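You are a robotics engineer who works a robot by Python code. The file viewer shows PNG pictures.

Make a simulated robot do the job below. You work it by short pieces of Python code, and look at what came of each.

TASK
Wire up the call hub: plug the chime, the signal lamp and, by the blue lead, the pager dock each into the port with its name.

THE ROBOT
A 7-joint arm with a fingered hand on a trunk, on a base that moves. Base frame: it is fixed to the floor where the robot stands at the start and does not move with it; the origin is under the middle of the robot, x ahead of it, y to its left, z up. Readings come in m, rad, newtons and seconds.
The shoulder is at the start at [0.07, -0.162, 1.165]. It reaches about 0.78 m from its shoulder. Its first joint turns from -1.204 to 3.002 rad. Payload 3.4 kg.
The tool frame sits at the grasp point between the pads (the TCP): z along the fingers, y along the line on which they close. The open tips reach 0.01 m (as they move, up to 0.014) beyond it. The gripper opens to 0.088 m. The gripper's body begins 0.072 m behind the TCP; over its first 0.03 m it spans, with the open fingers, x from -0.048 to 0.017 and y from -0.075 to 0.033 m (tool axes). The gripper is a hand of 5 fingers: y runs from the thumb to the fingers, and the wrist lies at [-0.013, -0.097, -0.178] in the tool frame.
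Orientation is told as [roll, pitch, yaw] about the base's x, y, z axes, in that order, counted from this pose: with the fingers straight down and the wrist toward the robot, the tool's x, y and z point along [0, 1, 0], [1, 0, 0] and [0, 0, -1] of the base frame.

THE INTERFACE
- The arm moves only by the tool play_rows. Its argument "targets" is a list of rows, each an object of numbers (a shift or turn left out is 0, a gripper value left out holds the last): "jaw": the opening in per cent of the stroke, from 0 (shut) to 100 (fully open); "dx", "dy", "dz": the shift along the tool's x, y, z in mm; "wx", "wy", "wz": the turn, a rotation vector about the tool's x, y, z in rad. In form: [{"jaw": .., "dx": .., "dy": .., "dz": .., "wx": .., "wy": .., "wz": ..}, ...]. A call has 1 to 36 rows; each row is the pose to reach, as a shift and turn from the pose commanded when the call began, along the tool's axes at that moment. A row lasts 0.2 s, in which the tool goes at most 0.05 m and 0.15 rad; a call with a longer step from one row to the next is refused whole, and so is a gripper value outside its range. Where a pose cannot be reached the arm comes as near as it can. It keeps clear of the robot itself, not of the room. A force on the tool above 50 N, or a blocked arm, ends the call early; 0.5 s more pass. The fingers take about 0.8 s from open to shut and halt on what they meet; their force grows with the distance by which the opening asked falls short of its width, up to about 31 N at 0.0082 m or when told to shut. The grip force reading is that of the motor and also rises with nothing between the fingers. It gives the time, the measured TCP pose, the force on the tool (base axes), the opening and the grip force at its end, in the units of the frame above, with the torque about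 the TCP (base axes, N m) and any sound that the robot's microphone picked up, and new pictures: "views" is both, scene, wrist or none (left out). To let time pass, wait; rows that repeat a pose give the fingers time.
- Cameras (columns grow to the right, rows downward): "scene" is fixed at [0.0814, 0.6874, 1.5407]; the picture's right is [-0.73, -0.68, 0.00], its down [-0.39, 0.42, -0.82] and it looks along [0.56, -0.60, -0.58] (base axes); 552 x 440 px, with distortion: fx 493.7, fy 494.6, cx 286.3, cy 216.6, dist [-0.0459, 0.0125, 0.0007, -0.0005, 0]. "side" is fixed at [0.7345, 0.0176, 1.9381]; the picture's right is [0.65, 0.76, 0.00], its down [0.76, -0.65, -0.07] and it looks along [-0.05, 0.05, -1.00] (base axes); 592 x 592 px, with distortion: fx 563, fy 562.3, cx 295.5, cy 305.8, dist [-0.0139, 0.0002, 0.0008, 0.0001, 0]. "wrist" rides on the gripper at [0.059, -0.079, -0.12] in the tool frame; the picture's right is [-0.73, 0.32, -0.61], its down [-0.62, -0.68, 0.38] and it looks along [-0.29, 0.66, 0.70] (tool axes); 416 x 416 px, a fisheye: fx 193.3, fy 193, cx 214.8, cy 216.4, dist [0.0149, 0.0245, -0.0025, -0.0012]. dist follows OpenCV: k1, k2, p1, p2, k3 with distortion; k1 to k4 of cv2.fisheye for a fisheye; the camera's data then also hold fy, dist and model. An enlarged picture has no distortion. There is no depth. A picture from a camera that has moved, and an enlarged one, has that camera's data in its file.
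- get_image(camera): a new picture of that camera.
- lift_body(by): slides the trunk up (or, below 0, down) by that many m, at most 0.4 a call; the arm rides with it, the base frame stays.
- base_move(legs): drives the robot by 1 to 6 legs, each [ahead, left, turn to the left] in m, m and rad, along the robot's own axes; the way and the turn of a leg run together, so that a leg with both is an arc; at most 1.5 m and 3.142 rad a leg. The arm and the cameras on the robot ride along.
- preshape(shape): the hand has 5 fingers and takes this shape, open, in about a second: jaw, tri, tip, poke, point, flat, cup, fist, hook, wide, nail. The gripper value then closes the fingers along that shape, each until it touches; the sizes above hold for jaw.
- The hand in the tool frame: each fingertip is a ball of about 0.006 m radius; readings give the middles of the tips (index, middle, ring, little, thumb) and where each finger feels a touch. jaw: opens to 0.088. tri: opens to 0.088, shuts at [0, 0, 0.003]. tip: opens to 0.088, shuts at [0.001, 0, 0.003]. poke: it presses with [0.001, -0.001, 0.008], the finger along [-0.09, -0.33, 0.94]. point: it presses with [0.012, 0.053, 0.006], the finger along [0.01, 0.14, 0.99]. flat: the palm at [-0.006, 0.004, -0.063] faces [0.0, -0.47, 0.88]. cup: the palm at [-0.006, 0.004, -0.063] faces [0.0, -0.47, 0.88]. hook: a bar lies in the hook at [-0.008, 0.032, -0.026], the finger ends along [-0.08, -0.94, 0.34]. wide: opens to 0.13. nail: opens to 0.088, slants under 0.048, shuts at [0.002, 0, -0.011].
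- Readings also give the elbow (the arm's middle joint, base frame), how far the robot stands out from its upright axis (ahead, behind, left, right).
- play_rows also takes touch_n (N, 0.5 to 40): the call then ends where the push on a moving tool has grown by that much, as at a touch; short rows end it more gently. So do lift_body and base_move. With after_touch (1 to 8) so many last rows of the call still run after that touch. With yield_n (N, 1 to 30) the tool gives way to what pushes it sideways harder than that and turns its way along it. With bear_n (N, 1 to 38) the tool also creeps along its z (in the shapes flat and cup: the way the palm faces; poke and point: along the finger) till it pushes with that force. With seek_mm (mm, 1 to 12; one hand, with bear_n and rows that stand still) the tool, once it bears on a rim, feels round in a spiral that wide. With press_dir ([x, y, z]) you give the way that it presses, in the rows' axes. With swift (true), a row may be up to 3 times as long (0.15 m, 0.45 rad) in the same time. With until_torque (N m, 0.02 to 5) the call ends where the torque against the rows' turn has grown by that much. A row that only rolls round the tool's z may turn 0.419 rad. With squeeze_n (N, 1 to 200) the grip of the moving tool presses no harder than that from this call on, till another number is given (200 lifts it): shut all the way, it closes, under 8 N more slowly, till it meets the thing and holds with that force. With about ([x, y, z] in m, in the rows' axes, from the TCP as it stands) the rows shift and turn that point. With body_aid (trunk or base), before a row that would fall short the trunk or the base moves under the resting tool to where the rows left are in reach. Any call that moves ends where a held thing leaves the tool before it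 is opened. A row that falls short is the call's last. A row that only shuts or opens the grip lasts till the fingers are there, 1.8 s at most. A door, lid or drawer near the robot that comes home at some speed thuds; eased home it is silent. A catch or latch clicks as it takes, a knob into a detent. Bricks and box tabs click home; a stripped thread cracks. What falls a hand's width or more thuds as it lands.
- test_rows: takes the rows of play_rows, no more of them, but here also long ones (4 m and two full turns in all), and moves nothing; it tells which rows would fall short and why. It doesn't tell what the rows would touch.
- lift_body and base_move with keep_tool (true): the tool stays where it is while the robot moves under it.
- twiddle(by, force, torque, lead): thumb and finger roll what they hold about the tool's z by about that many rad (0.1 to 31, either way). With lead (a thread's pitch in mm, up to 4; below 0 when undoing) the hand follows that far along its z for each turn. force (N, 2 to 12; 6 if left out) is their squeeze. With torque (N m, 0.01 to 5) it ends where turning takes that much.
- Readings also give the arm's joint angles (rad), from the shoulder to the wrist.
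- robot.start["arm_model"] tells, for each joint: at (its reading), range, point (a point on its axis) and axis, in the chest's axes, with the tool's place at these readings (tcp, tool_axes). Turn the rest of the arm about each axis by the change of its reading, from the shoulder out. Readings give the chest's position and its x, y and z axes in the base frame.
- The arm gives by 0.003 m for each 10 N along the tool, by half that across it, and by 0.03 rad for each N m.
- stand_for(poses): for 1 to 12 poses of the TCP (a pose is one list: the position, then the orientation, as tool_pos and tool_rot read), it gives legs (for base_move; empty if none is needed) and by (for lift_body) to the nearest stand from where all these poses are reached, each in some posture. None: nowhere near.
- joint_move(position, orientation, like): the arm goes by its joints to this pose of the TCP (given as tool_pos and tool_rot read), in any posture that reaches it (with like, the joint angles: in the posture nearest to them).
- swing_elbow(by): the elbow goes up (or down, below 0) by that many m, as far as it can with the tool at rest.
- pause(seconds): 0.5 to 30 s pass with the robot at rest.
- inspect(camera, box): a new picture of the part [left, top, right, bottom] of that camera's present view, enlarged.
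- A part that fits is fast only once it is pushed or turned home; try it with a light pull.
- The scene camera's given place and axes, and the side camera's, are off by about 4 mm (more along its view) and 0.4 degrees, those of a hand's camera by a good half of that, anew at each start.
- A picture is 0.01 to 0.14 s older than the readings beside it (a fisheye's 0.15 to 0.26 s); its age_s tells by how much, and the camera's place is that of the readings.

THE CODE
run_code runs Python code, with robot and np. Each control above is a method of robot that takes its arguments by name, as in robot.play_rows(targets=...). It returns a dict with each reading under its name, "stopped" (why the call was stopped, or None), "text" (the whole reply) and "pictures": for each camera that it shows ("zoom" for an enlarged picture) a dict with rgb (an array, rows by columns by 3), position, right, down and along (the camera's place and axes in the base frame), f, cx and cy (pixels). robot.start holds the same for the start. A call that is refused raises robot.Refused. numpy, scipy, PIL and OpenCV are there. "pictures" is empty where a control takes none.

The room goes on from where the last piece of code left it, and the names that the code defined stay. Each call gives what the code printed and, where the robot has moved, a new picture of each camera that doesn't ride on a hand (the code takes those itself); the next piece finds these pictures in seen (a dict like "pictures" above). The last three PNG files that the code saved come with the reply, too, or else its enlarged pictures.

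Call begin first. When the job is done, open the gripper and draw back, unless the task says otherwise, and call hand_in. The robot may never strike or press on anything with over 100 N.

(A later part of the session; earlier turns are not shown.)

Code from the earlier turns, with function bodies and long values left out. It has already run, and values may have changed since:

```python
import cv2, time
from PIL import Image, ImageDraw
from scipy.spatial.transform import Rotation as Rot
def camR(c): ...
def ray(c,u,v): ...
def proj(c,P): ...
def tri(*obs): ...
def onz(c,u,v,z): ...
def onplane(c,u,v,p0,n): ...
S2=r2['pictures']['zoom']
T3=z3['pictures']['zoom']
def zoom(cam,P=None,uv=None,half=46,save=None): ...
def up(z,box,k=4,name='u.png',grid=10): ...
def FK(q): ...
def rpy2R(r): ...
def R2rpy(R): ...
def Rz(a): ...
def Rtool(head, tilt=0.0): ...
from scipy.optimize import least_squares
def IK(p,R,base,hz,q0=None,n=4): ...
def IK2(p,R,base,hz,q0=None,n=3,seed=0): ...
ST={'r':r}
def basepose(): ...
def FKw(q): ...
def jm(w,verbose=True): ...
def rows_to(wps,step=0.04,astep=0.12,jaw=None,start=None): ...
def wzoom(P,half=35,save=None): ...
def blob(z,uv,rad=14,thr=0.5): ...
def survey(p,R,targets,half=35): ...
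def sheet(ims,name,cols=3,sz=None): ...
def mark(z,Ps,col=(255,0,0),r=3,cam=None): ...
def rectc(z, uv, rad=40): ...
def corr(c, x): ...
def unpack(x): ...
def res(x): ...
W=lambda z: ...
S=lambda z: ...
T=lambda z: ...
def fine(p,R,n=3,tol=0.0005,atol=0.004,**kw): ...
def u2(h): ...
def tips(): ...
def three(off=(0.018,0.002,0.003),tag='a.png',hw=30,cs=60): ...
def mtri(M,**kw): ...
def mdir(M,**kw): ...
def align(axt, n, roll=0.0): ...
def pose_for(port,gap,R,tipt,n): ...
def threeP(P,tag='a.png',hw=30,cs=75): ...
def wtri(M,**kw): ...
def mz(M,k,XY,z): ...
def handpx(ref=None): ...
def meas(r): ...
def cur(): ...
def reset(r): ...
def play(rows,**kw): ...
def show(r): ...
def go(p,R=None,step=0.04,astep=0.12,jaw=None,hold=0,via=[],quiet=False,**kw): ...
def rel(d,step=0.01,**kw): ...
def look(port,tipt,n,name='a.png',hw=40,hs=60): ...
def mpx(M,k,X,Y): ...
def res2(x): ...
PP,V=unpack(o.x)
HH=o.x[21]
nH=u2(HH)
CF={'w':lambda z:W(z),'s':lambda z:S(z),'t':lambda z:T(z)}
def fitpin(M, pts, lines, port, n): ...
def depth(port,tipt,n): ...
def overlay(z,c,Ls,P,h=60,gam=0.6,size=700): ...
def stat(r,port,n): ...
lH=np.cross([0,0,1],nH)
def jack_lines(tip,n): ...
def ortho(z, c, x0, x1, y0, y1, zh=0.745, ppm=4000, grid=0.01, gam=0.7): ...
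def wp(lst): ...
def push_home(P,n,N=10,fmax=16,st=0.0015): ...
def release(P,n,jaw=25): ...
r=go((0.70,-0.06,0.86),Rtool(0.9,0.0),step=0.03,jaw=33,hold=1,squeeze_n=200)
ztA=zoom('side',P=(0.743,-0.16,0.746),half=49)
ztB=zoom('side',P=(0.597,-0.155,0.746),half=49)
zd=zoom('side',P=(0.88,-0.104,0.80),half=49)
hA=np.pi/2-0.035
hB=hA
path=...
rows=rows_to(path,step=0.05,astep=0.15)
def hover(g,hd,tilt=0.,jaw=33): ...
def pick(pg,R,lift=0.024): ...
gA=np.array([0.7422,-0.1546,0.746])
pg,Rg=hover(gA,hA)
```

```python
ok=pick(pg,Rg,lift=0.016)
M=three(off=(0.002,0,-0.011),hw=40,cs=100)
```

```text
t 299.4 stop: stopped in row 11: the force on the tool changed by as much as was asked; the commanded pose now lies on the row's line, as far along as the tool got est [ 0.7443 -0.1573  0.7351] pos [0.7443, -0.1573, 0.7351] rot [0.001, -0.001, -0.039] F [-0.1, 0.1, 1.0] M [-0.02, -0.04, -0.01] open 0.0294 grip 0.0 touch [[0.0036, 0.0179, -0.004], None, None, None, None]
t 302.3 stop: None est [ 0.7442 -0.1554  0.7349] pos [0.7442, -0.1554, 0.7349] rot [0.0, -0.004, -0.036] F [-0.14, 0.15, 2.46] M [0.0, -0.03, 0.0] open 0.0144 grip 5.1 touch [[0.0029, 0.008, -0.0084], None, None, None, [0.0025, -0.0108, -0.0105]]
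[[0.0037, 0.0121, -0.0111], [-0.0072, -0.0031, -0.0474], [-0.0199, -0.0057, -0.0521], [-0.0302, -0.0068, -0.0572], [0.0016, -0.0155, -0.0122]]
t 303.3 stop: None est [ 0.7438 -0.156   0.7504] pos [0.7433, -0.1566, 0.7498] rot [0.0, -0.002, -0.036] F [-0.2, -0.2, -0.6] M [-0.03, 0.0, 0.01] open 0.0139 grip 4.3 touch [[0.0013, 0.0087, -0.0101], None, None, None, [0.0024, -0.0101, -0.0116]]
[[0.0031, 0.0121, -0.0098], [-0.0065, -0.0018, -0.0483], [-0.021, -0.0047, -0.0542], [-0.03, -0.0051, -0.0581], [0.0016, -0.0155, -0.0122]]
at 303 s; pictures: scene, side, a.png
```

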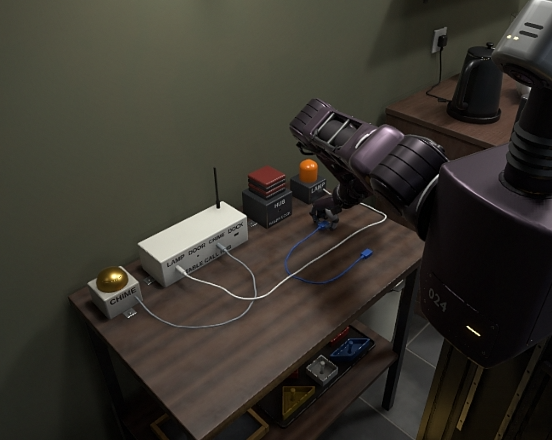

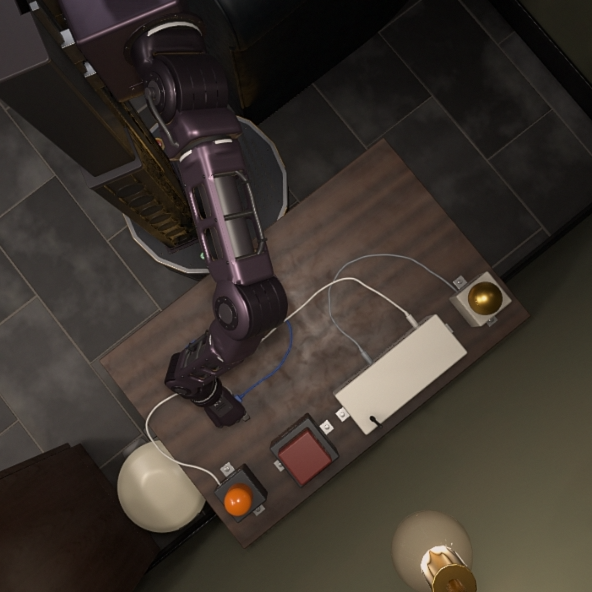

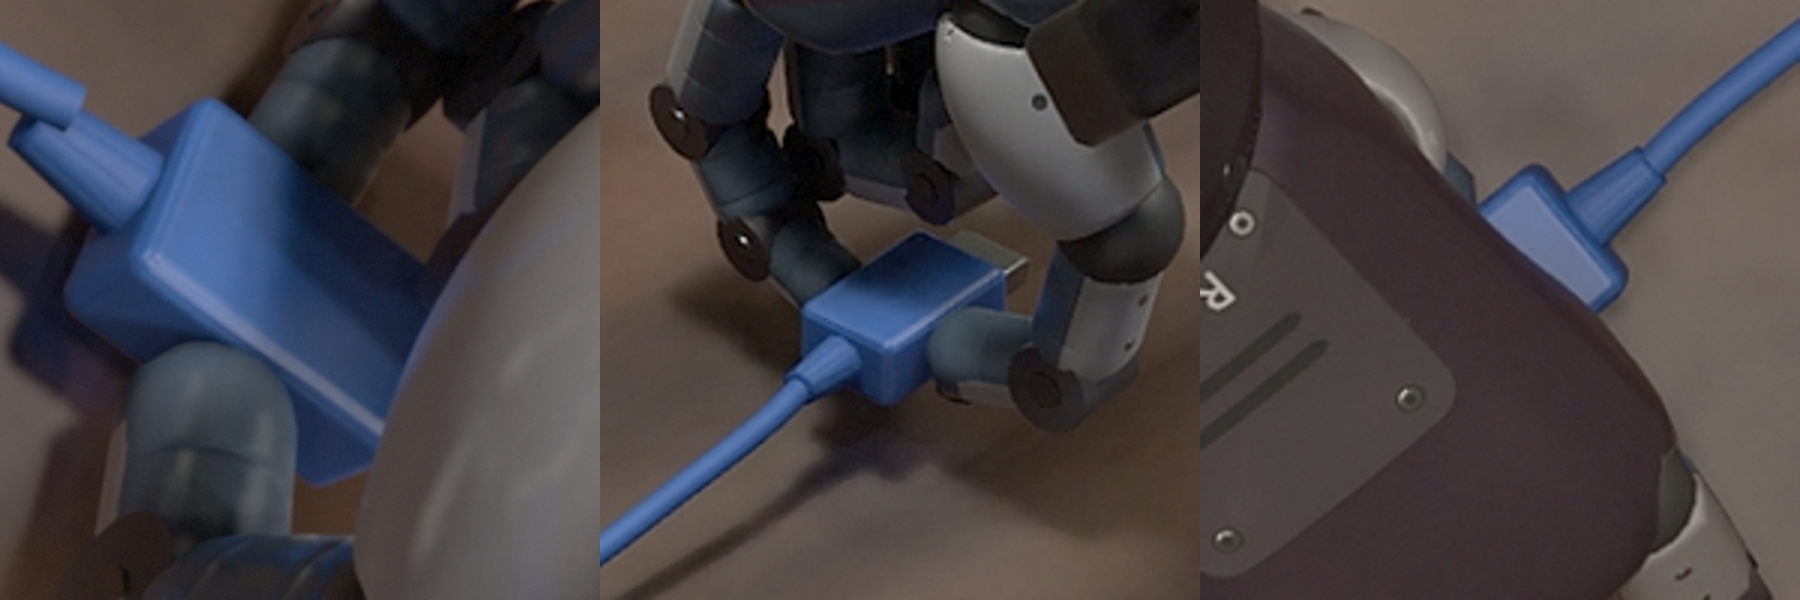

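```python
r=play([{'jaw':0}]*2,squeeze_n=7)
r=go((0.775,-0.10,0.755),Rtool(2.15,0),step=0.01,astep=0.07)
r=go((0.778,-0.015,0.752),Rtool(2.85,0),step=0.01,astep=0.07,hold=1); print(r['joint angles'],r['elbow'])
def putdown(jaw=33):
    p,R=cur()
    go([p[0],p[1],0.742],R,step=0.004,hold=1,quiet=True)
    r=go([p[0],p[1],0.732],R,step=0.001,touch_n=2.0)
    r=rel([0,0,0.001],step=0.001,quiet=True)
    r=play([{'jaw':jaw-8},{'jaw':jaw},{'jaw':jaw}],squeeze_n=200); show(r)
    r=rel([0,0,0.02],step=0.005,quiet=True); r=rel([0,0,0.04],step=0.02)
if not r['stopped']: putdown()
```

```text
t 306.2 stop: None est [ 0.7747 -0.1006  0.7545] pos [0.7745, -0.1011, 0.7542] rot [0.005, -0.003, 0.579] F [0.1, 0.0, 0.6] M [0.02, 0.01, -0.01] open 0.0131 grip 6.5 touch [[0.0013, 0.0072, -0.0086], None, None, None, [0.0003, -0.0109, -0.0096]]
t 309.5 stop: None est [ 0.7783 -0.0134  0.7508] pos [0.7785, -0.0123, 0.75] rot [0.0, -0.004, 1.278] F [0.5, 0.7, -0.7] M [0.0, -0.04, 0.0] open 0.0131 grip 7.4 touch [[0.0008, 0.0068, -0.0093], None, None, None, [0.0003, -0.011, -0.0101]]
[2.714, 1.655, 1.566, 1.033, -1.799, -1.133, -2.637] [0.6505, 0.0229, 1.1327]
t 312.9 stop: stopped in row 10: the force on the tool changed by as much as was asked; the commanded pose now lies on the row's line, as far along as the tool got est [ 0.7782 -0.0138  0.7353] pos [0.7782, -0.0138, 0.7353] rot [0.0, -0.004, 1.278] F [0.4, 0.5, 0.3] M [-0.02, -0.01, 0.01] open 0.0131 grip 7.6 touch [[0.0018, 0.007, -0.008], None, None, None, [0.0009, -0.0108, -0.0107]]
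t 315.3 stop: None est [ 0.7782 -0.0136  0.7363] pos [0.7781, -0.0135, 0.7364] rot [0.0, -0.004, 1.278] F [0.07, -0.01, -0.23] M [0.01, 0.0, 0.02] open 0.0284 grip 0.0 touch None
t 317.7 stop: None est [ 0.7772 -0.0135  0.7962] pos [0.7759, -0.014, 0.7954] rot [0.003, 0.005, 1.277] F [-0.1, 1.2, -0.6] M [-0.03, 0.0, -0.05] open 0.0284 grip 0.1 touch None
at 318 s; pictures: scene, side
```

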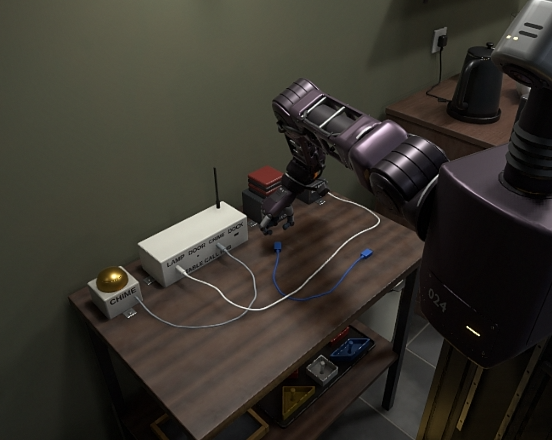

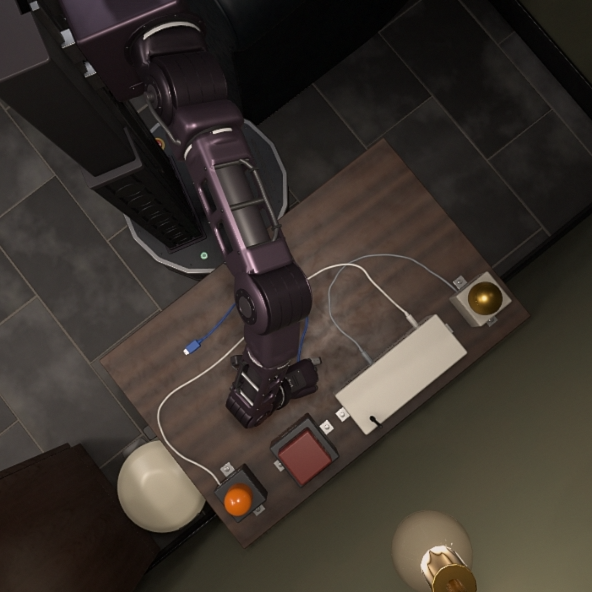

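```python
r=go((0.745,-0.02,0.82),Rtool(2.3,0),step=0.02,astep=0.1,quiet=True)
r=go((0.735,-0.0,0.82),Rtool(1.0,0),step=0.02,astep=0.1,quiet=True)
r=go((0.735,0.01,0.81),Rtool(-0.2,0.1),step=0.02,astep=0.1,hold=1); print(r['joint angles'],r['elbow'])
M=threeP((0.78,-0.015,0.746),hw=35,cs=100)
ztA=zoom('side',P=(0.78,-0.015,0.746),half=49)
ortho(ztA,T(ztA),0.745,0.81,-0.05,0.02,zh=0.753,ppm=10000).save('b.png')
```

```text
t 328.3 stop: None est [0.7351 0.0098 0.8091] pos [0.7352, 0.0097, 0.8084] rot [0.104, -0.005, -1.773] F [0.7, 0.2, -0.6] M [-0.02, 0.0, -0.01] open 0.0284 grip 0.0 touch None
[1.222, 0.459, 2.135, 1.77, -1.649, -0.731, 0.979] [0.5875, 0.319, 1.0763]
at 328 s; pictures: scene, side, a.png, b.png
```

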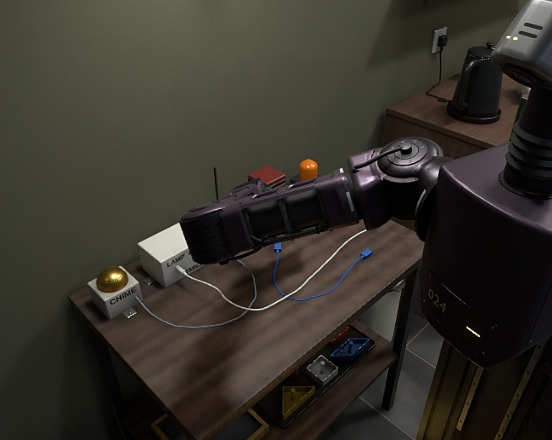

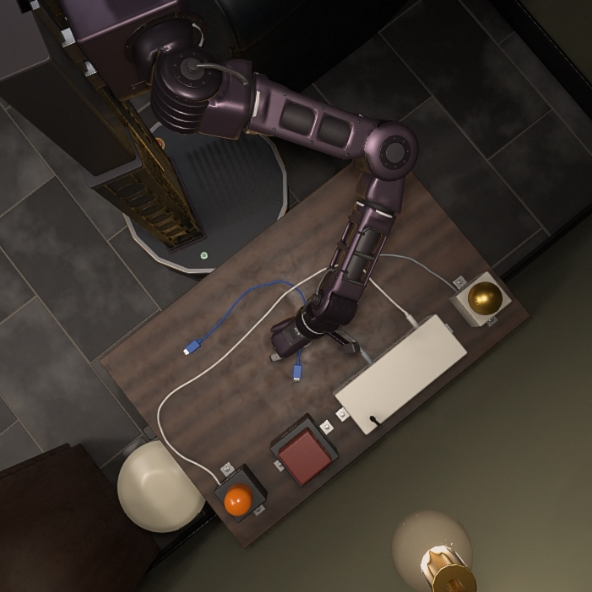

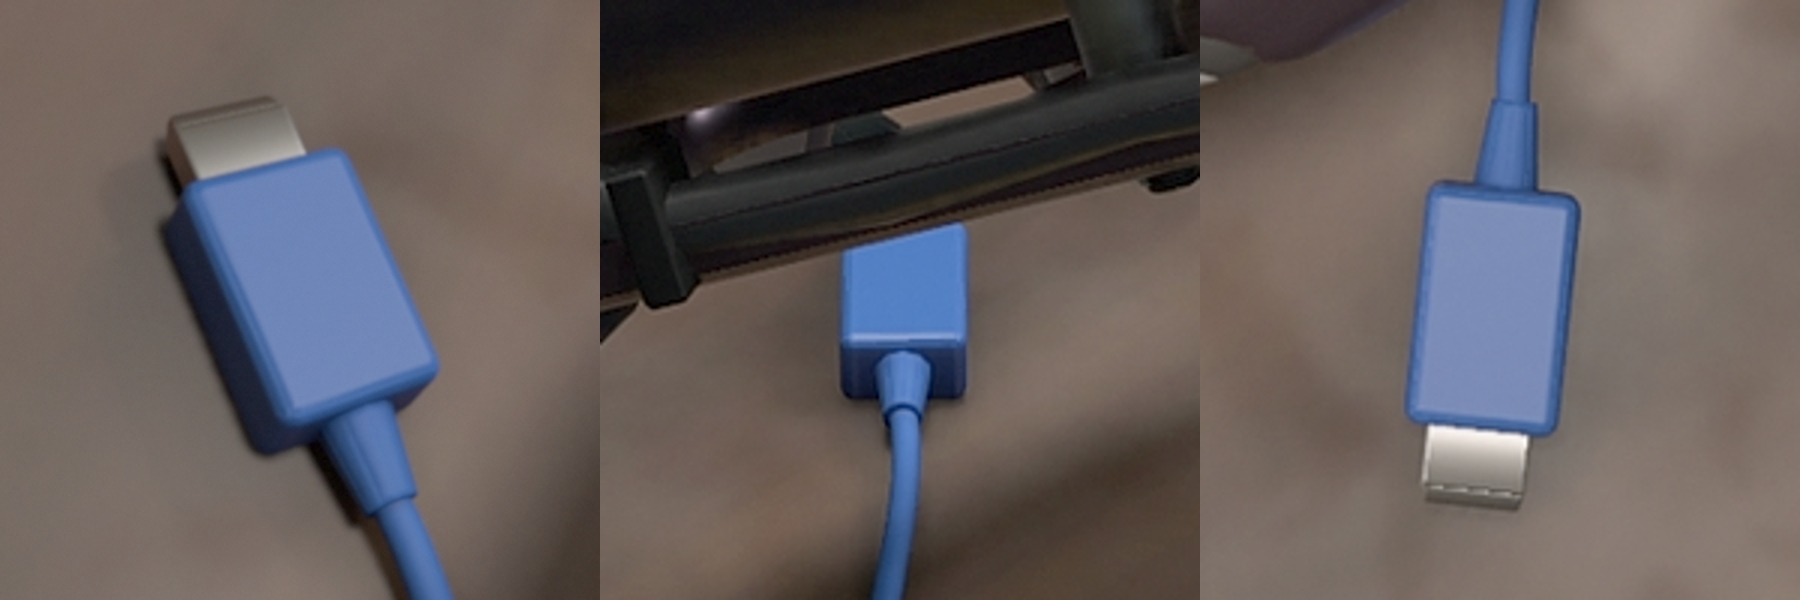

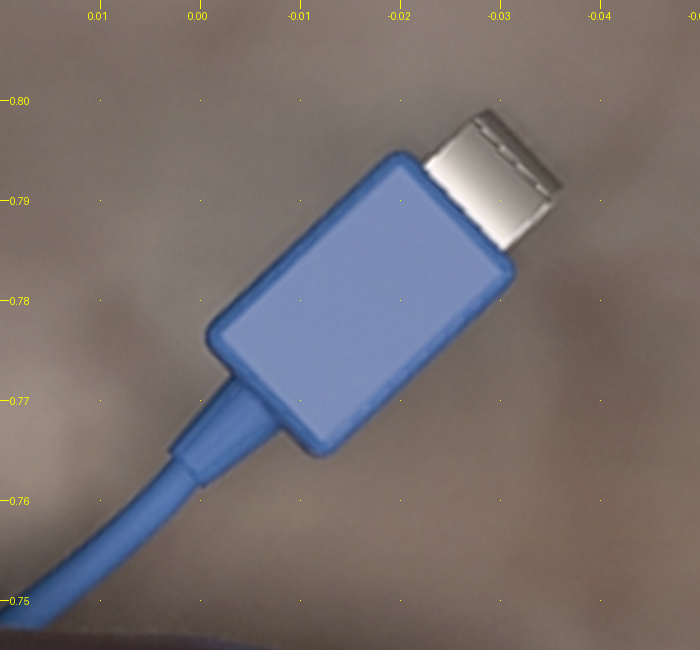

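```python
from scipy.spatial import ConvexHull
from scipy import ndimage as ndi
from skimage import measure as skm
```

```text
Traceback (most recent call last):
  File "code67", line 4, in <module>
    from skimage import measure as skm
ModuleNotFoundError: No module named 'skimage'
at 328 s; pictures: none, as the robot has not moved
```

```python
from scipy.spatial import ConvexHull
sph=np.array([[np.cos(a)*np.cos(e),np.sin(a)*np.cos(e),np.sin(e)] for a in np.linspace(0,np.pi/2,4) for e in np.linspace(0,np.pi/2,4)])
SG=np.array([[a,b_,c] for a in(-1,1) for b_ in(-1,1) for c in(-1,1)],float)
DIM=np.array([0.028,0.018,0.012,0.0015])
def boxpts(dim): 
    e=dim[:3]/2-dim[3]; return (SG[:,None,:]*(e+dim[3]*sph)[None]).reshape(-1,3)
def bluecont(z,c,C,rad=0.024):
    im=z['rgb'].astype(np.float32); im=cv2.GaussianBlur(im,(0,0),0.7)
    s=(im[...,2]-im[...,0])/(im[...,2]+im[...,0]+12)
    k=4; S4=cv2.resize(s,None,fx=k,fy=k,interpolation=cv2.INTER_CUBIC)
    m=(S4>0.17).astype(np.uint8); m=cv2.morphologyEx(m,cv2.MORPH_OPEN,np.ones((5,5),np.uint8))
    cs,_=cv2.findContours(m,cv2.RETR_EXTERNAL,cv2.CHAIN_APPROX_NONE)
    pts_=np.concatenate([q[:,0] for q in cs if len(q)>60]).astype(float); pts_=(pts_+0.5)/k-0.5
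    dist=np.dot(C-c['position'],c['along']); uv=proj(c,C)
    keep=np.linalg.norm(pts_-uv,axis=1)<rad*c['f']/dist*1.5
    pts_=pts_[keep]; return pts_[::max(1,len(pts_)//250)], dist/c['f']
def sil(c,Pw,pts_):
    q=proj(c,Pw); h=ConvexHull(q); return (pts_@h.equations[:,:2].T+h.equations[:,2]).max(1),q[h.vertices]
def fitbox(views,C0,R0b,dim=None,freedim=False,prior=(0.003,0.15),iters=(1.5,0.8,0.45),flat=False,camsig=None):
    dim=DIM if dim is None else dim
    data=[(z,c)+bluecont(z,c,C0) for z,c in views]
    x=np.zeros(10+2*len(views))
    def model(x):
        d=dim+x[6:10]*freedim; return boxpts(d)@(Rot.from_rotvec(x[3:6]).as_matrix()@R0b).T+C0+x[:3],d
    for th in iters:
        Pw,_=model(x); sel=[]
        for j,(z,c,p_,sc) in enumerate(data):
            dd=sil(c,Pw,p_+x[10+2*j:12+2*j]/sc)[0]*sc*1000; sel.append(np.abs(dd)<th)
        def f(x):
            Pw,_=model(x); out=[]
            for j,((z,c,p_,sc),s_) in enumerate(zip(data,sel)):
                if s_.sum(): out.append(sil(c,Pw,p_[s_]+x[10+2*j:12+2*j]/sc)[0]*sc*1000/(0.15 if sc<0.0002 else 0.25))
            return np.concatenate(out)
        def ff(x):
            e=f(x); e=np.sign(e)*np.sqrt(np.log1p(e**2))*0.5
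            return np.r_[e,x[:3]/prior[0],x[3:6]/(prior[1] if not flat else np.array([1e-4,1e-4,0.3])),x[6:10]/0.002,x[10:]/np.repeat(camsig or [0.0004]*len(views),2)]
        x=least_squares(ff,x,x_scale=np.r_[[1e-3]*3,[0.03]*3,[1e-3]*(4+2*len(views))],diff_step=None,max_nfev=25).x
    Pw,d=model(x); Rb=Rot.from_rotvec(x[3:6]).as_matrix()@R0b; C=C0+x[:3]; ims=[]
    for j,((z,c,p_,sc),s_) in enumerate(zip(data,sel)):
        sh=x[10+2*j:12+2*j]/sc; u,v=proj(c,C+Rb@[0.004,0,0]); h=int(0.028/sc*(1.2 if sc<0.0002 else 1)); k=600/(2*h); bx=np.array([int(u)-h,int(v)-h,int(u)+h,int(v)+h])
        im=Image.fromarray((255*(z['rgb']/255.)**0.7).astype(np.uint8)).crop(tuple(bx)).resize((600,600),Image.BICUBIC); dr=ImageDraw.Draw(im)
        tr=lambda q:[tuple(a) for a in (q-sh-bx[:2]+0.5)*k-0.5]
        q=sil(c,Pw,p_)[1]; dr.line(tr(np.r_[q,q[:1]]),fill=(255,80,80))
        for a in tr(p_[s_]+sh): dr.point(a,fill=(0,255,0))
        for xx in (d[0]/2,d[0]/2+0.009):
            dr.line(tr(proj(c,np.array([[xx,.006,.0022],[xx,-.006,.0022],[xx,-.006,-.0022],[xx,.006,-.0022],[xx,.006,.0022]])@Rb.T+C)),fill=(255,255,0))
        ims.append(im)
    sheet(ims,'fit.png',cols=3)
    return C,Rb,d,x[10:]*1000
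def eul(Rb): return Rot.from_matrix(Rb).as_euler('xyz')
C,Rb,d,sh=fitbox([(M['w'],W(M['w'])),(M['s'],S(M['s'])),(M['t'],T(M['t']))],np.array([0.7788,-0.0158,0.7465]),Rz(-0.81),freedim=True,flat=True)
print(C,eul(Rb),d,sh)
```

```text
[ 0.7799 -0.0162  0.7438] [-0.     -0.     -0.8155] [0.0278 0.018  0.0117 0.0022] [-0.2853  0.2831  0.5254 -0.1937  0.0558  0.0023]
at 328 s; pictures: fit.png
```

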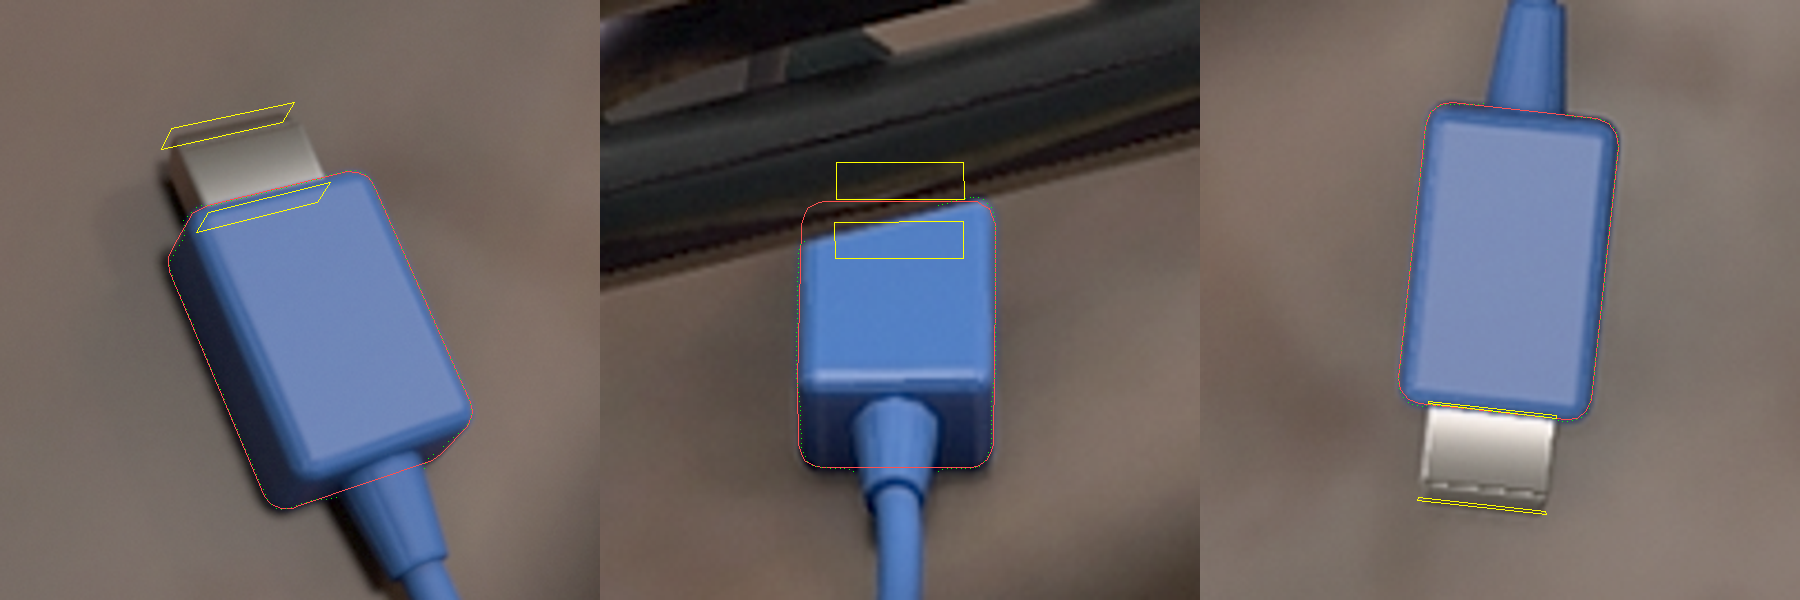

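```python
DIM=np.array([0.0279,0.018,0.0118,0.002])
hd=-0.8155; g=C-0.003*u2(hd)
Rg=Rtool(hd,0.12); pg=g-Rg@np.array([0.0018,-0.001,-0.011])
t=robot.test_rows(targets=rows_to([((pg[0],pg[1],0.80),Rg),((pg[0],pg[1],0.733),Rg),((0.79,0.03,0.77),Rtool(-0.1,0.12)),((0.85,0.051,0.77),Rtool(-0.03,0.12))],step=0.04)); print(t['text'])
if 'would fall short' not in t['text']:
    pg,Rg=hover(g,hd,0.12)
    M=threeP(g,hw=40,cs=100)
```

```text
every row is in reach
fingertips at the last pose, as now bent (base frame): [[0.85, 0.029, 0.781], [0.84, 0.053, 0.809], [0.825, 0.057, 0.815], [0.815, 0.058, 0.819], [0.851, 0.072, 0.782]]
t 332.0 stop: None est [ 0.7773 -0.0144  0.7555] pos [0.7778, -0.0144, 0.755] rot [0.116, 0.002, -2.385] F [-0.58, -0.23, -0.21] M [0.0, 0.01, 0.01] open 0.0284 grip 0.0 touch None
[0.904, 0.733, 2.225, 1.049, -1.909, -1.237, 1.939] [0.6261, 0.215, 1.0347]
at 332 s; pictures: scene, side, a.png
```

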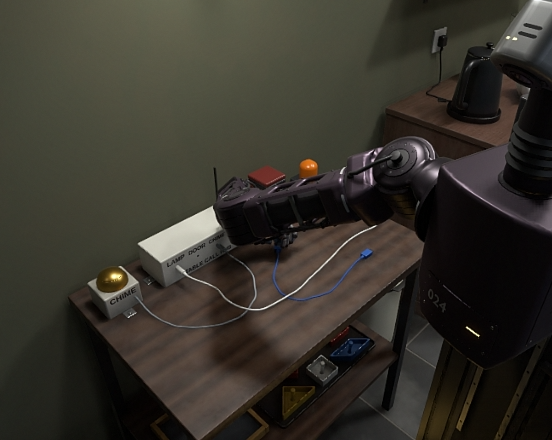

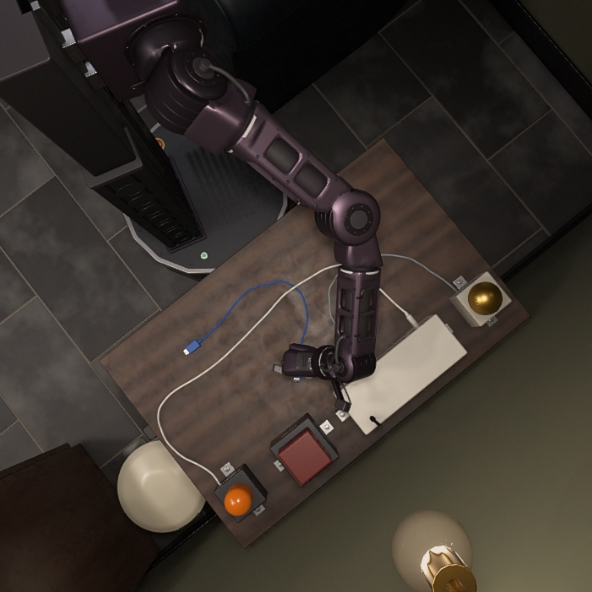

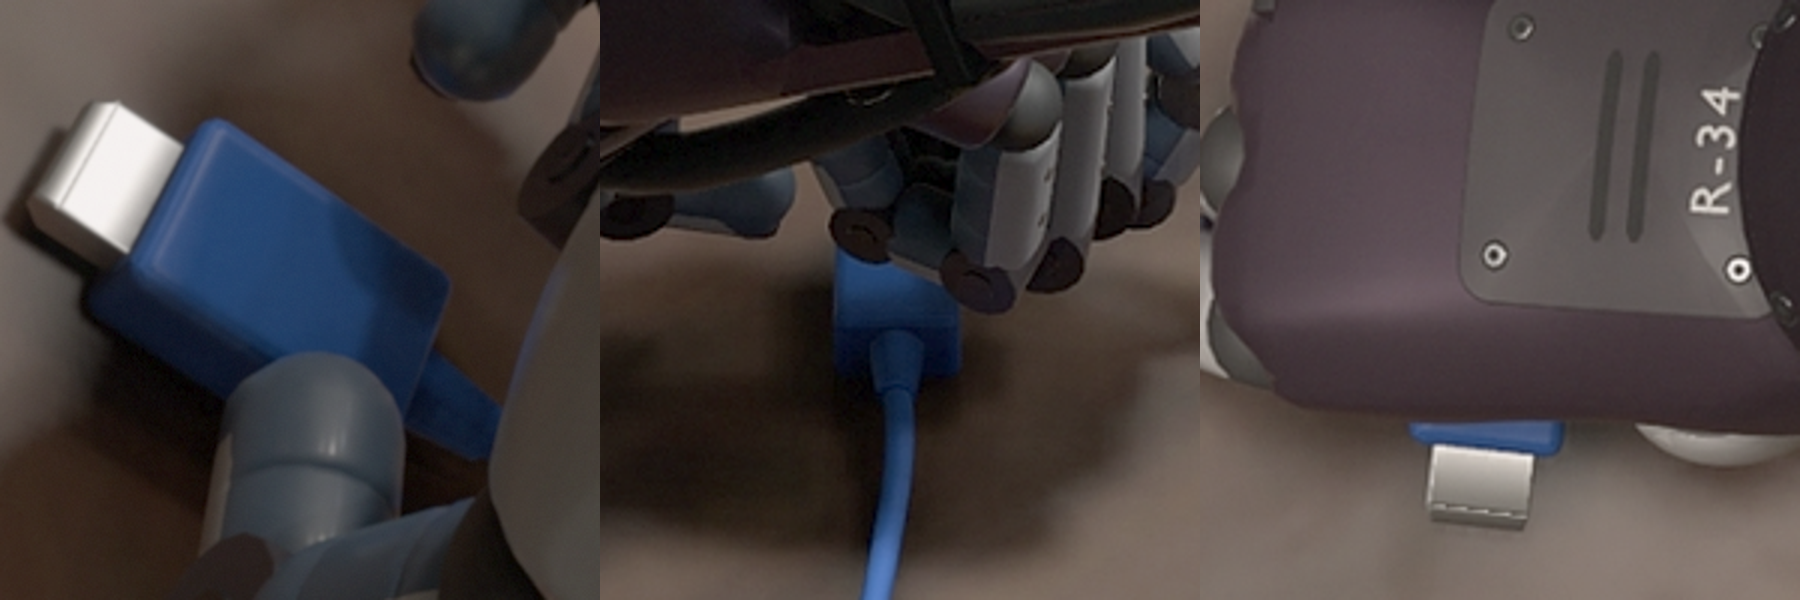

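```python
ok=pick(pg,Rg,lift=0.024)
if ok:
    r=play([{'jaw':0}]*2,squeeze_n=10); show(r)
    r=go((0.785,0.03,0.775),Rtool(0.0,0.12),step=0.01,astep=0.06,hold=2); print(r['joint angles'],r['elbow'])
    r=robot.swing_elbow(by=0.12); reset(r); print(r['joint angles'],r['elbow'],r['tool_pos'])
    r=robot.pause(seconds=0.6); ST['r']=r
    M=three(off=(0.008,-0.002,-0.011),hw=40,cs=100)
```

```text
t 335.4 stop: stopped in row 8: the force on the tool changed by as much as was asked; the commanded pose now lies on the row's line, as far along as the tool got est [ 0.777  -0.0155  0.7361] pos [0.777, -0.0155, 0.7361] rot [0.125, 0.002, -2.387] F [0.5, -1.0, 0.2] M [0.04, 0.0, 0.01] open 0.0287 grip 0.1 touch None
t 338.3 stop: None est [ 0.776 -0.015  0.734] pos [0.776, -0.015, 0.734] rot [0.126, 0.0, -2.387] F [-0.06, 0.13, 2.76] M [0.0, 0.02, 0.01] open 0.0147 grip 5.4 touch [[0.0025, 0.0092, -0.0083], None, None, None, [0.0012, -0.0103, -0.0104]]
[[0.0034, 0.0114, -0.0113], [-0.0074, -0.0031, -0.0456], [-0.021, -0.0059, -0.0514], [-0.029, -0.0063, -0.0554], [0.002, -0.0151, -0.0122]]
t 339.4 stop: None est [ 0.7774 -0.0156  0.7574] pos [0.7787, -0.0161, 0.7568] rot [0.123, 0.001, -2.388] F [0.2, 1.4, 0.3] M [-0.02, -0.02, 0.01] open 0.0139 grip 4.7 touch [[0.0018, 0.0079, -0.0092], None, None, None, [0.0009, -0.0099, -0.0108]]
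[[0.0016, 0.0118, -0.0099], [-0.0058, -0.0018, -0.048], [-0.0208, -0.0046, -0.0529], [-0.0312, -0.0044, -0.058], [0.002, -0.0151, -0.0122]]
t 340.1 stop: None est [ 0.7774 -0.0156  0.7574] pos [0.7783, -0.0162, 0.7569] rot [0.123, 0.001, -2.388] F [0.06, 0.14, -0.17] M [0.01, 0.01, 0.01] open 0.0134 grip 10.2 touch [[0.0013, 0.0083, -0.0085], None, None, None, [0.0015, -0.0103, -0.0087]]
t 343.4 stop: None est [0.785  0.0295 0.7746] pos [0.785, 0.0291, 0.7743] rot [0.115, -0.004, -1.574] F [-0.01, -0.14, -0.26] M [0.0, 0.02, 0.01] open 0.0133 grip 10.0 touch [[-0.0006, 0.0088, -0.0081], None, None, None, [0.0014, -0.0097, -0.009]]
[1.133, 0.469, 2.169, 1.56, -1.632, -0.658, 0.96] [0.587, 0.306, 1.0568]
[1.548, 0.775, 2.457, 1.576, -2.768, -0.204, 1.67] [0.6436, 0.2632, 1.1497] [0.785, 0.029, 0.7745]
at 346 s; pictures: scene, side, a.png
```

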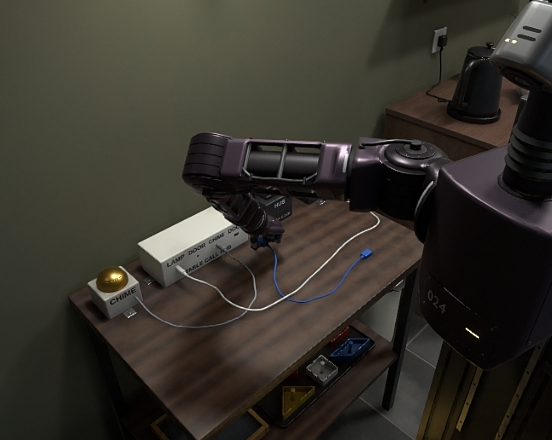

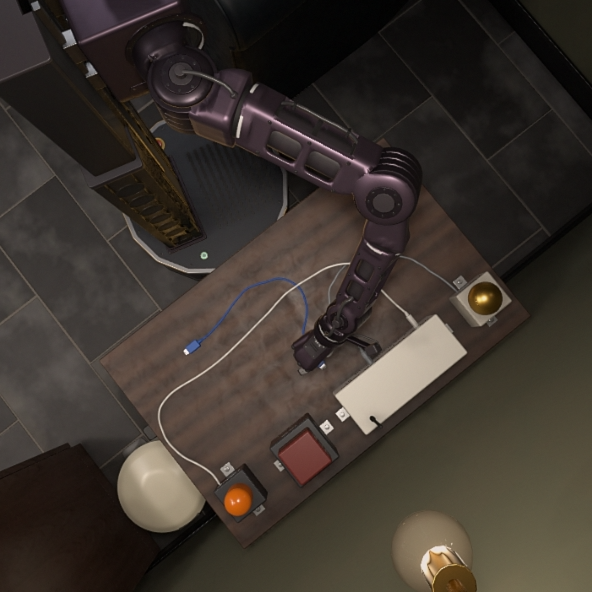

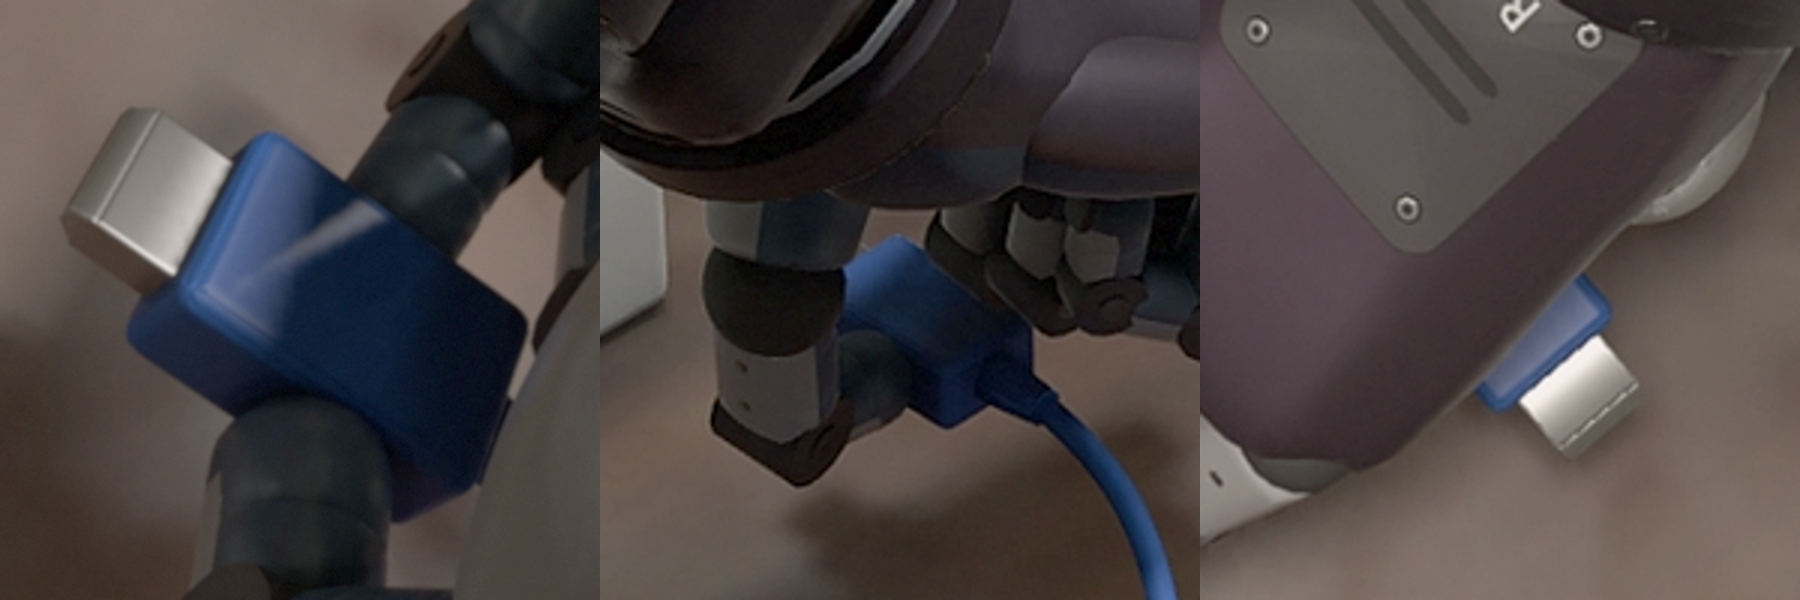

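```python
def fitM(M,Ct,Rt,keys='wst',**kw):
    p,R=M['tool']
    C,Rb,d,sh=fitbox([(M[k],CF[k](M[k])) for k in keys],p+R@Ct,R@Rt,camsig=[{'w':0.0006,'s':0.0003,'t':0.0003}[k] for k in keys],**kw)
    print('C',C,'rpy',eul(Rb),'tool',R.T@(C-p),'shifts',sh.round(2))
    return C,Rb,R.T@(C-p),R.T@Rb
Rt0=Rtool(0,0.12).T
C,Rb,Ct,Rt=fitM(M,np.array([0.004,-0.0025,-0.0095]),Rt0,iters=(2.5,1.5,0.8,0.45))
```

```text
C [0.7874 0.031  0.7838] rpy [0.0192 0.0007 0.001 ] tool [ 0.0035 -0.002  -0.0089] shifts [-0.41  1.18  0.39 -0.08  0.14  0.25]
at 346 s; pictures: fit.png
```

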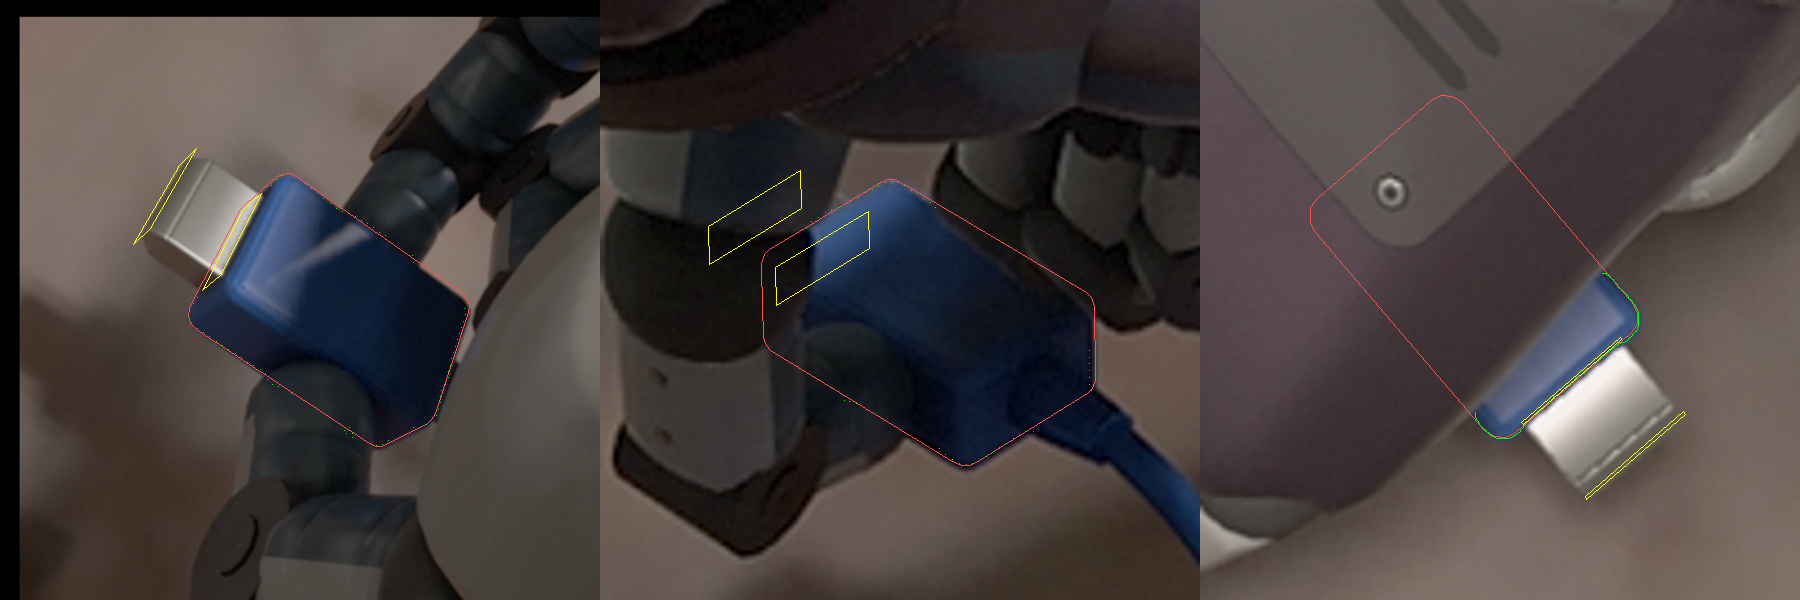

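```python
P=PP['DOCK']; Rport=Rz(HH); Bm=Rport.T
tipt=Ct+Rt@[0.023,0,0]; Ri=Rport@Rt.T
t=robot.test_rows(targets=rows_to([(pose_for(P,0.01,Ri,tipt,nH),Ri),(pose_for(P,-0.016,Ri,tipt,nH),Ri)],step=0.01)); print(t['text'])
go(pose_for(P,0.03,Ri,tipt,nH),Ri,step=0.006,astep=0.03)
r=go(pose_for(P,0.010,Ri,tipt,nH),Ri,step=0.004,hold=3); print(r['joint angles'],r['elbow'])
M=look(P,tipt,nH,hs=75,hw=42)
def rep(C,Rb,P): 
    print('tip off (along,left,up) mm',(Bm@(C+Rb@[0.023,0,0]-P)*1000).round(2),'roll,pitch(down+),yaw',eul(Bm@Rb).round(3))
C,Rb,Ct2,Rt2=fitM(M,Ct,Rt,iters=(1.5,0.8,0.45)); rep(C,Rb,P)
```

```text
every row is in reach
fingertips at the last pose, as now bent (base frame): [[0.853, 0.039, 0.782], [0.839, 0.053, 0.819], [0.824, 0.055, 0.823], [0.814, 0.056, 0.826], [0.852, 0.065, 0.783]]
t 347.4 stop: None est [0.8049 0.0514 0.7702] pos [0.8039, 0.0519, 0.77] rot [0.113, -0.018, -1.604] F [-0.5, 0.3, 0.1] M [0.01, 0.0, 0.02] open 0.0132 grip 10.2 touch [[-0.0002, 0.008, -0.0085], None, None, None, [0.0, -0.0097, -0.0084]]
t 349.3 stop: None est [0.8266 0.0498 0.7702] pos [0.8274, 0.0494, 0.7699] rot [0.115, -0.018, -1.604] F [0.06, -0.19, -0.31] M [0.02, -0.01, -0.01] open 0.0131 grip 10.6 touch [[0.0002, 0.0077, -0.0078], None, None, None, [0.001, -0.0103, -0.0092]]
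[1.299, 0.653, 2.327, 1.306, -2.316, -0.55, 1.484] [0.6266, 0.2811, 1.098]
C [0.8302 0.0512 0.7797] rpy [ 0.02    0.0016 -0.0429] tool [ 0.0046 -0.0013 -0.009 ] shifts [ 0.05  0.11 -0.06  0.01 -0.07  0.03]
tip off (along,left,up) mm [-8.25 -1.14 -0.1 ] roll,pitch(down+),yaw [ 0.02   0.002 -0.01 ]
at 349 s; pictures: scene, side, a.png, fit.png
```

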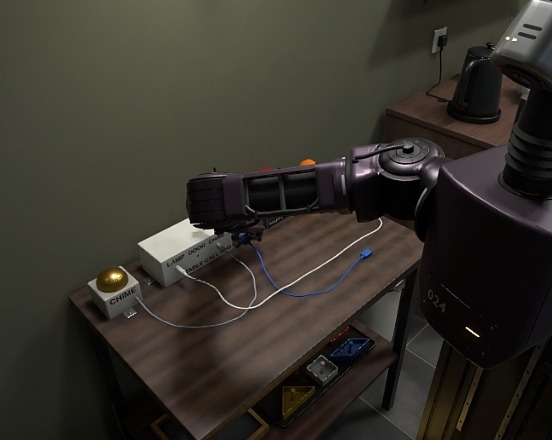

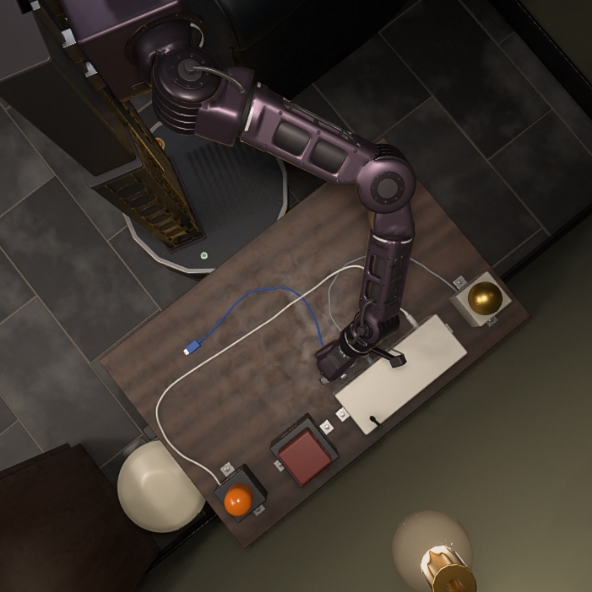

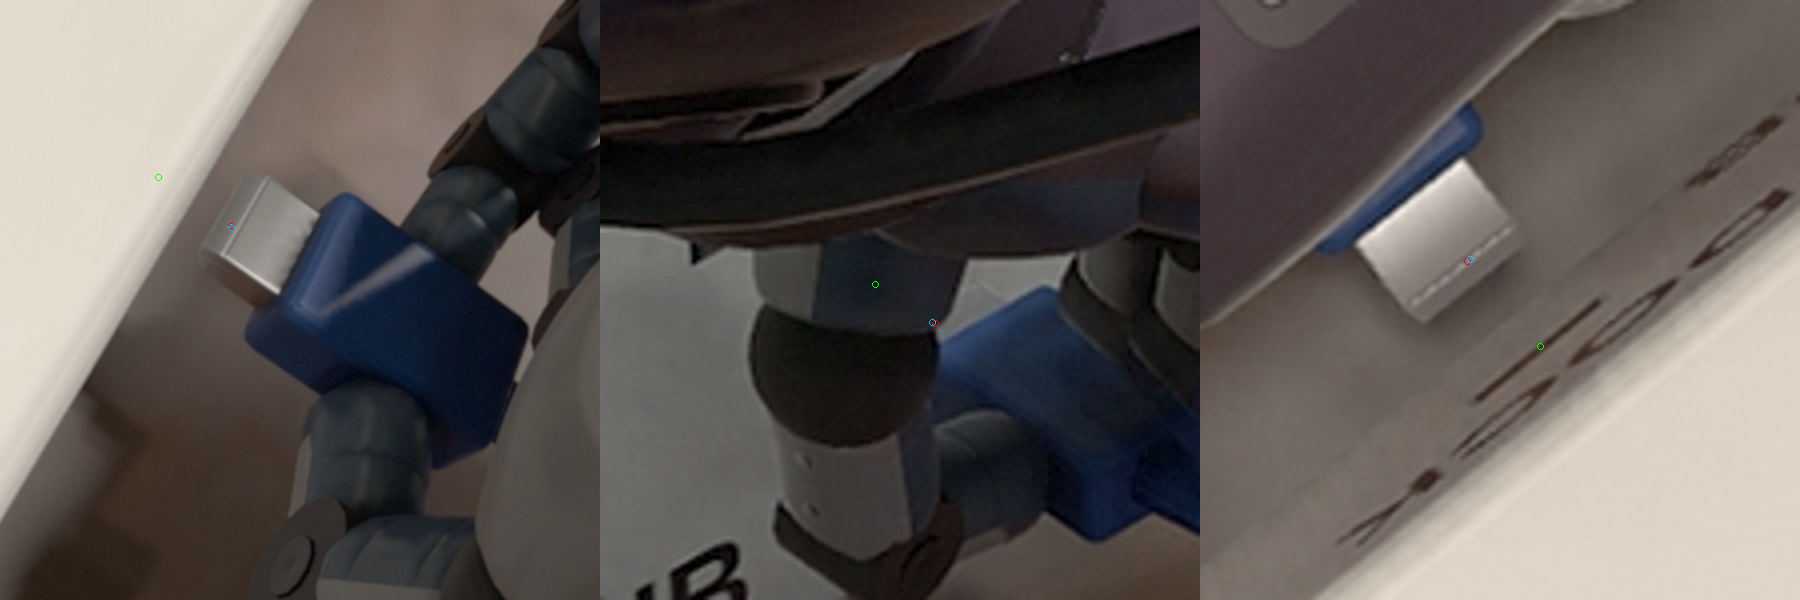

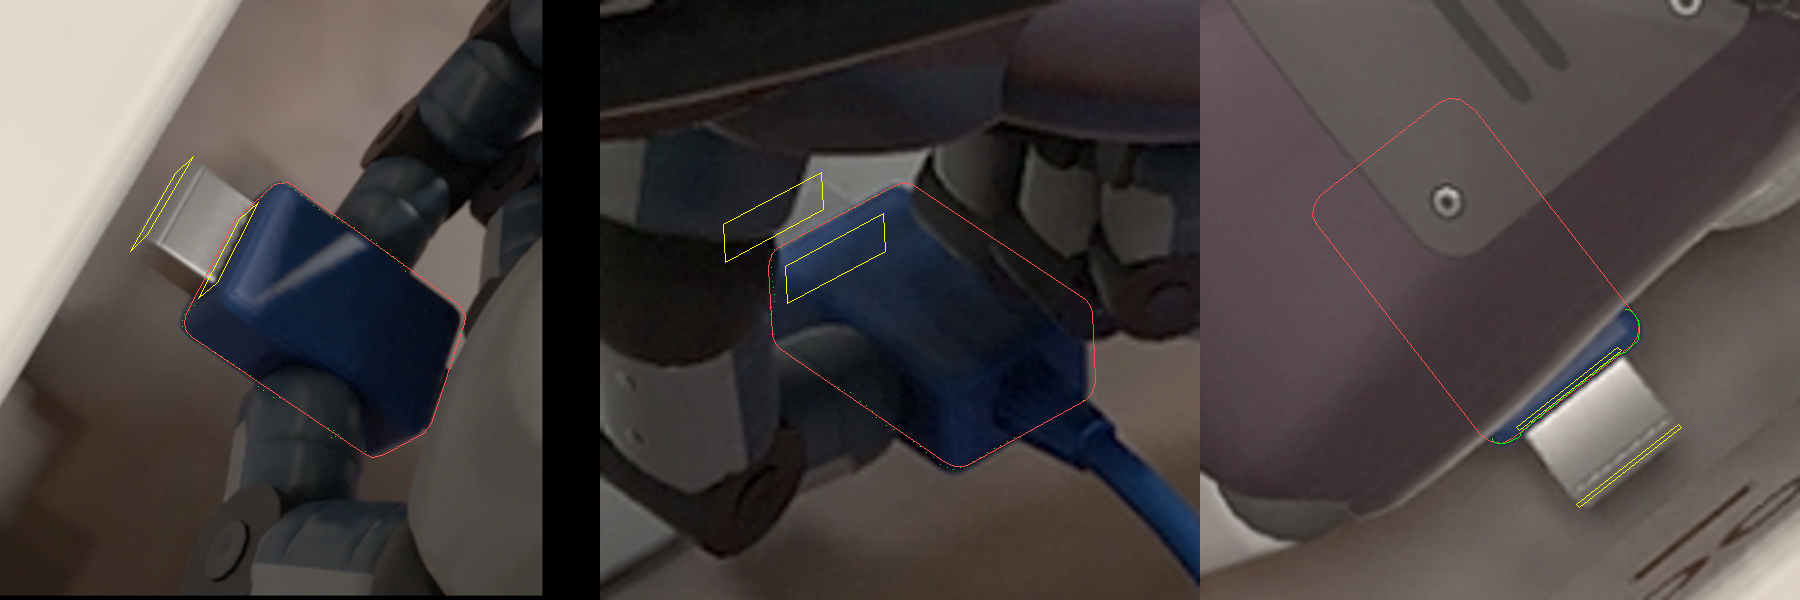

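```python
p,R=cur()
tipt=Ct2+Rt2@[0.023,0,0]+R.T@(lH*0.0004)
dR=Rot.from_rotvec(Rport@np.array([-0.015,0,0.008])).as_matrix(); Ri=dR@R
go(pose_for(P,0.004,Ri,tipt,nH),Ri,step=0.002,hold=2)
r=go(pose_for(P,-0.005,Ri,tipt,nH),Ri,step=0.001,touch_n=3.5); stat(r,P,nH)
M=look(P,tipt,nH,hs=75,hw=42)
C,Rb,Ct3,Rt3=fitM(M,Ct2,Rt2,iters=(1.5,0.8,0.45)); rep(C,Rb,P)
```

```text
t 350.4 stop: None est [0.8311 0.0498 0.7704] pos [0.8316, 0.0493, 0.7704] rot [0.117, -0.032, -1.596] F [-0.18, 0.18, -0.09] M [0.0, 0.0, -0.03] open 0.0131 grip 9.9 touch [[-0.0004, 0.0087, -0.0083], None, None, None, [0.0011, -0.0103, -0.009]]
t 352.6 stop: stopped in row 8: the force on the tool changed by as much as was asked; the commanded pose now lies on the row's line, as far along as the tool got est [0.8362 0.0503 0.7709] pos [0.8362, 0.0503, 0.7709] rot [0.117, -0.032, -1.594] F [0.0, 0.5, -0.2] M [0.0, -0.02, -0.02] open 0.0126 grip 9.7 touch [[0.0004, 0.0076, -0.0081], None, None, None, [-0.0004, -0.0101, -0.0089]]
[1.3 0.4 0.6] F [0.0, 0.5, -0.2] M [0.0, -0.02, -0.02] 0.0126 9.7 touch [[0.0004, 0.0076, -0.0081], [-0.0004, -0.0101, -0.0089]] stopped in row 8: the force on the tool changed by as much as was asked; the commanded pose now lies on the row's line, as far along as the tool got []
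C [0.8391 0.0518 0.7805] rpy [-0.0057 -0.1017  0.0067] tool [ 0.004  -0.0012 -0.0092] shifts [0.43 0.98 0.08 0.02 0.08 0.29]
tip off (along,left,up) mm [0.44 0.89 3.07] roll,pitch(down+),yaw [-0.006 -0.102  0.04 ]
at 353 s; pictures: scene, side, a.png, fit.png
```

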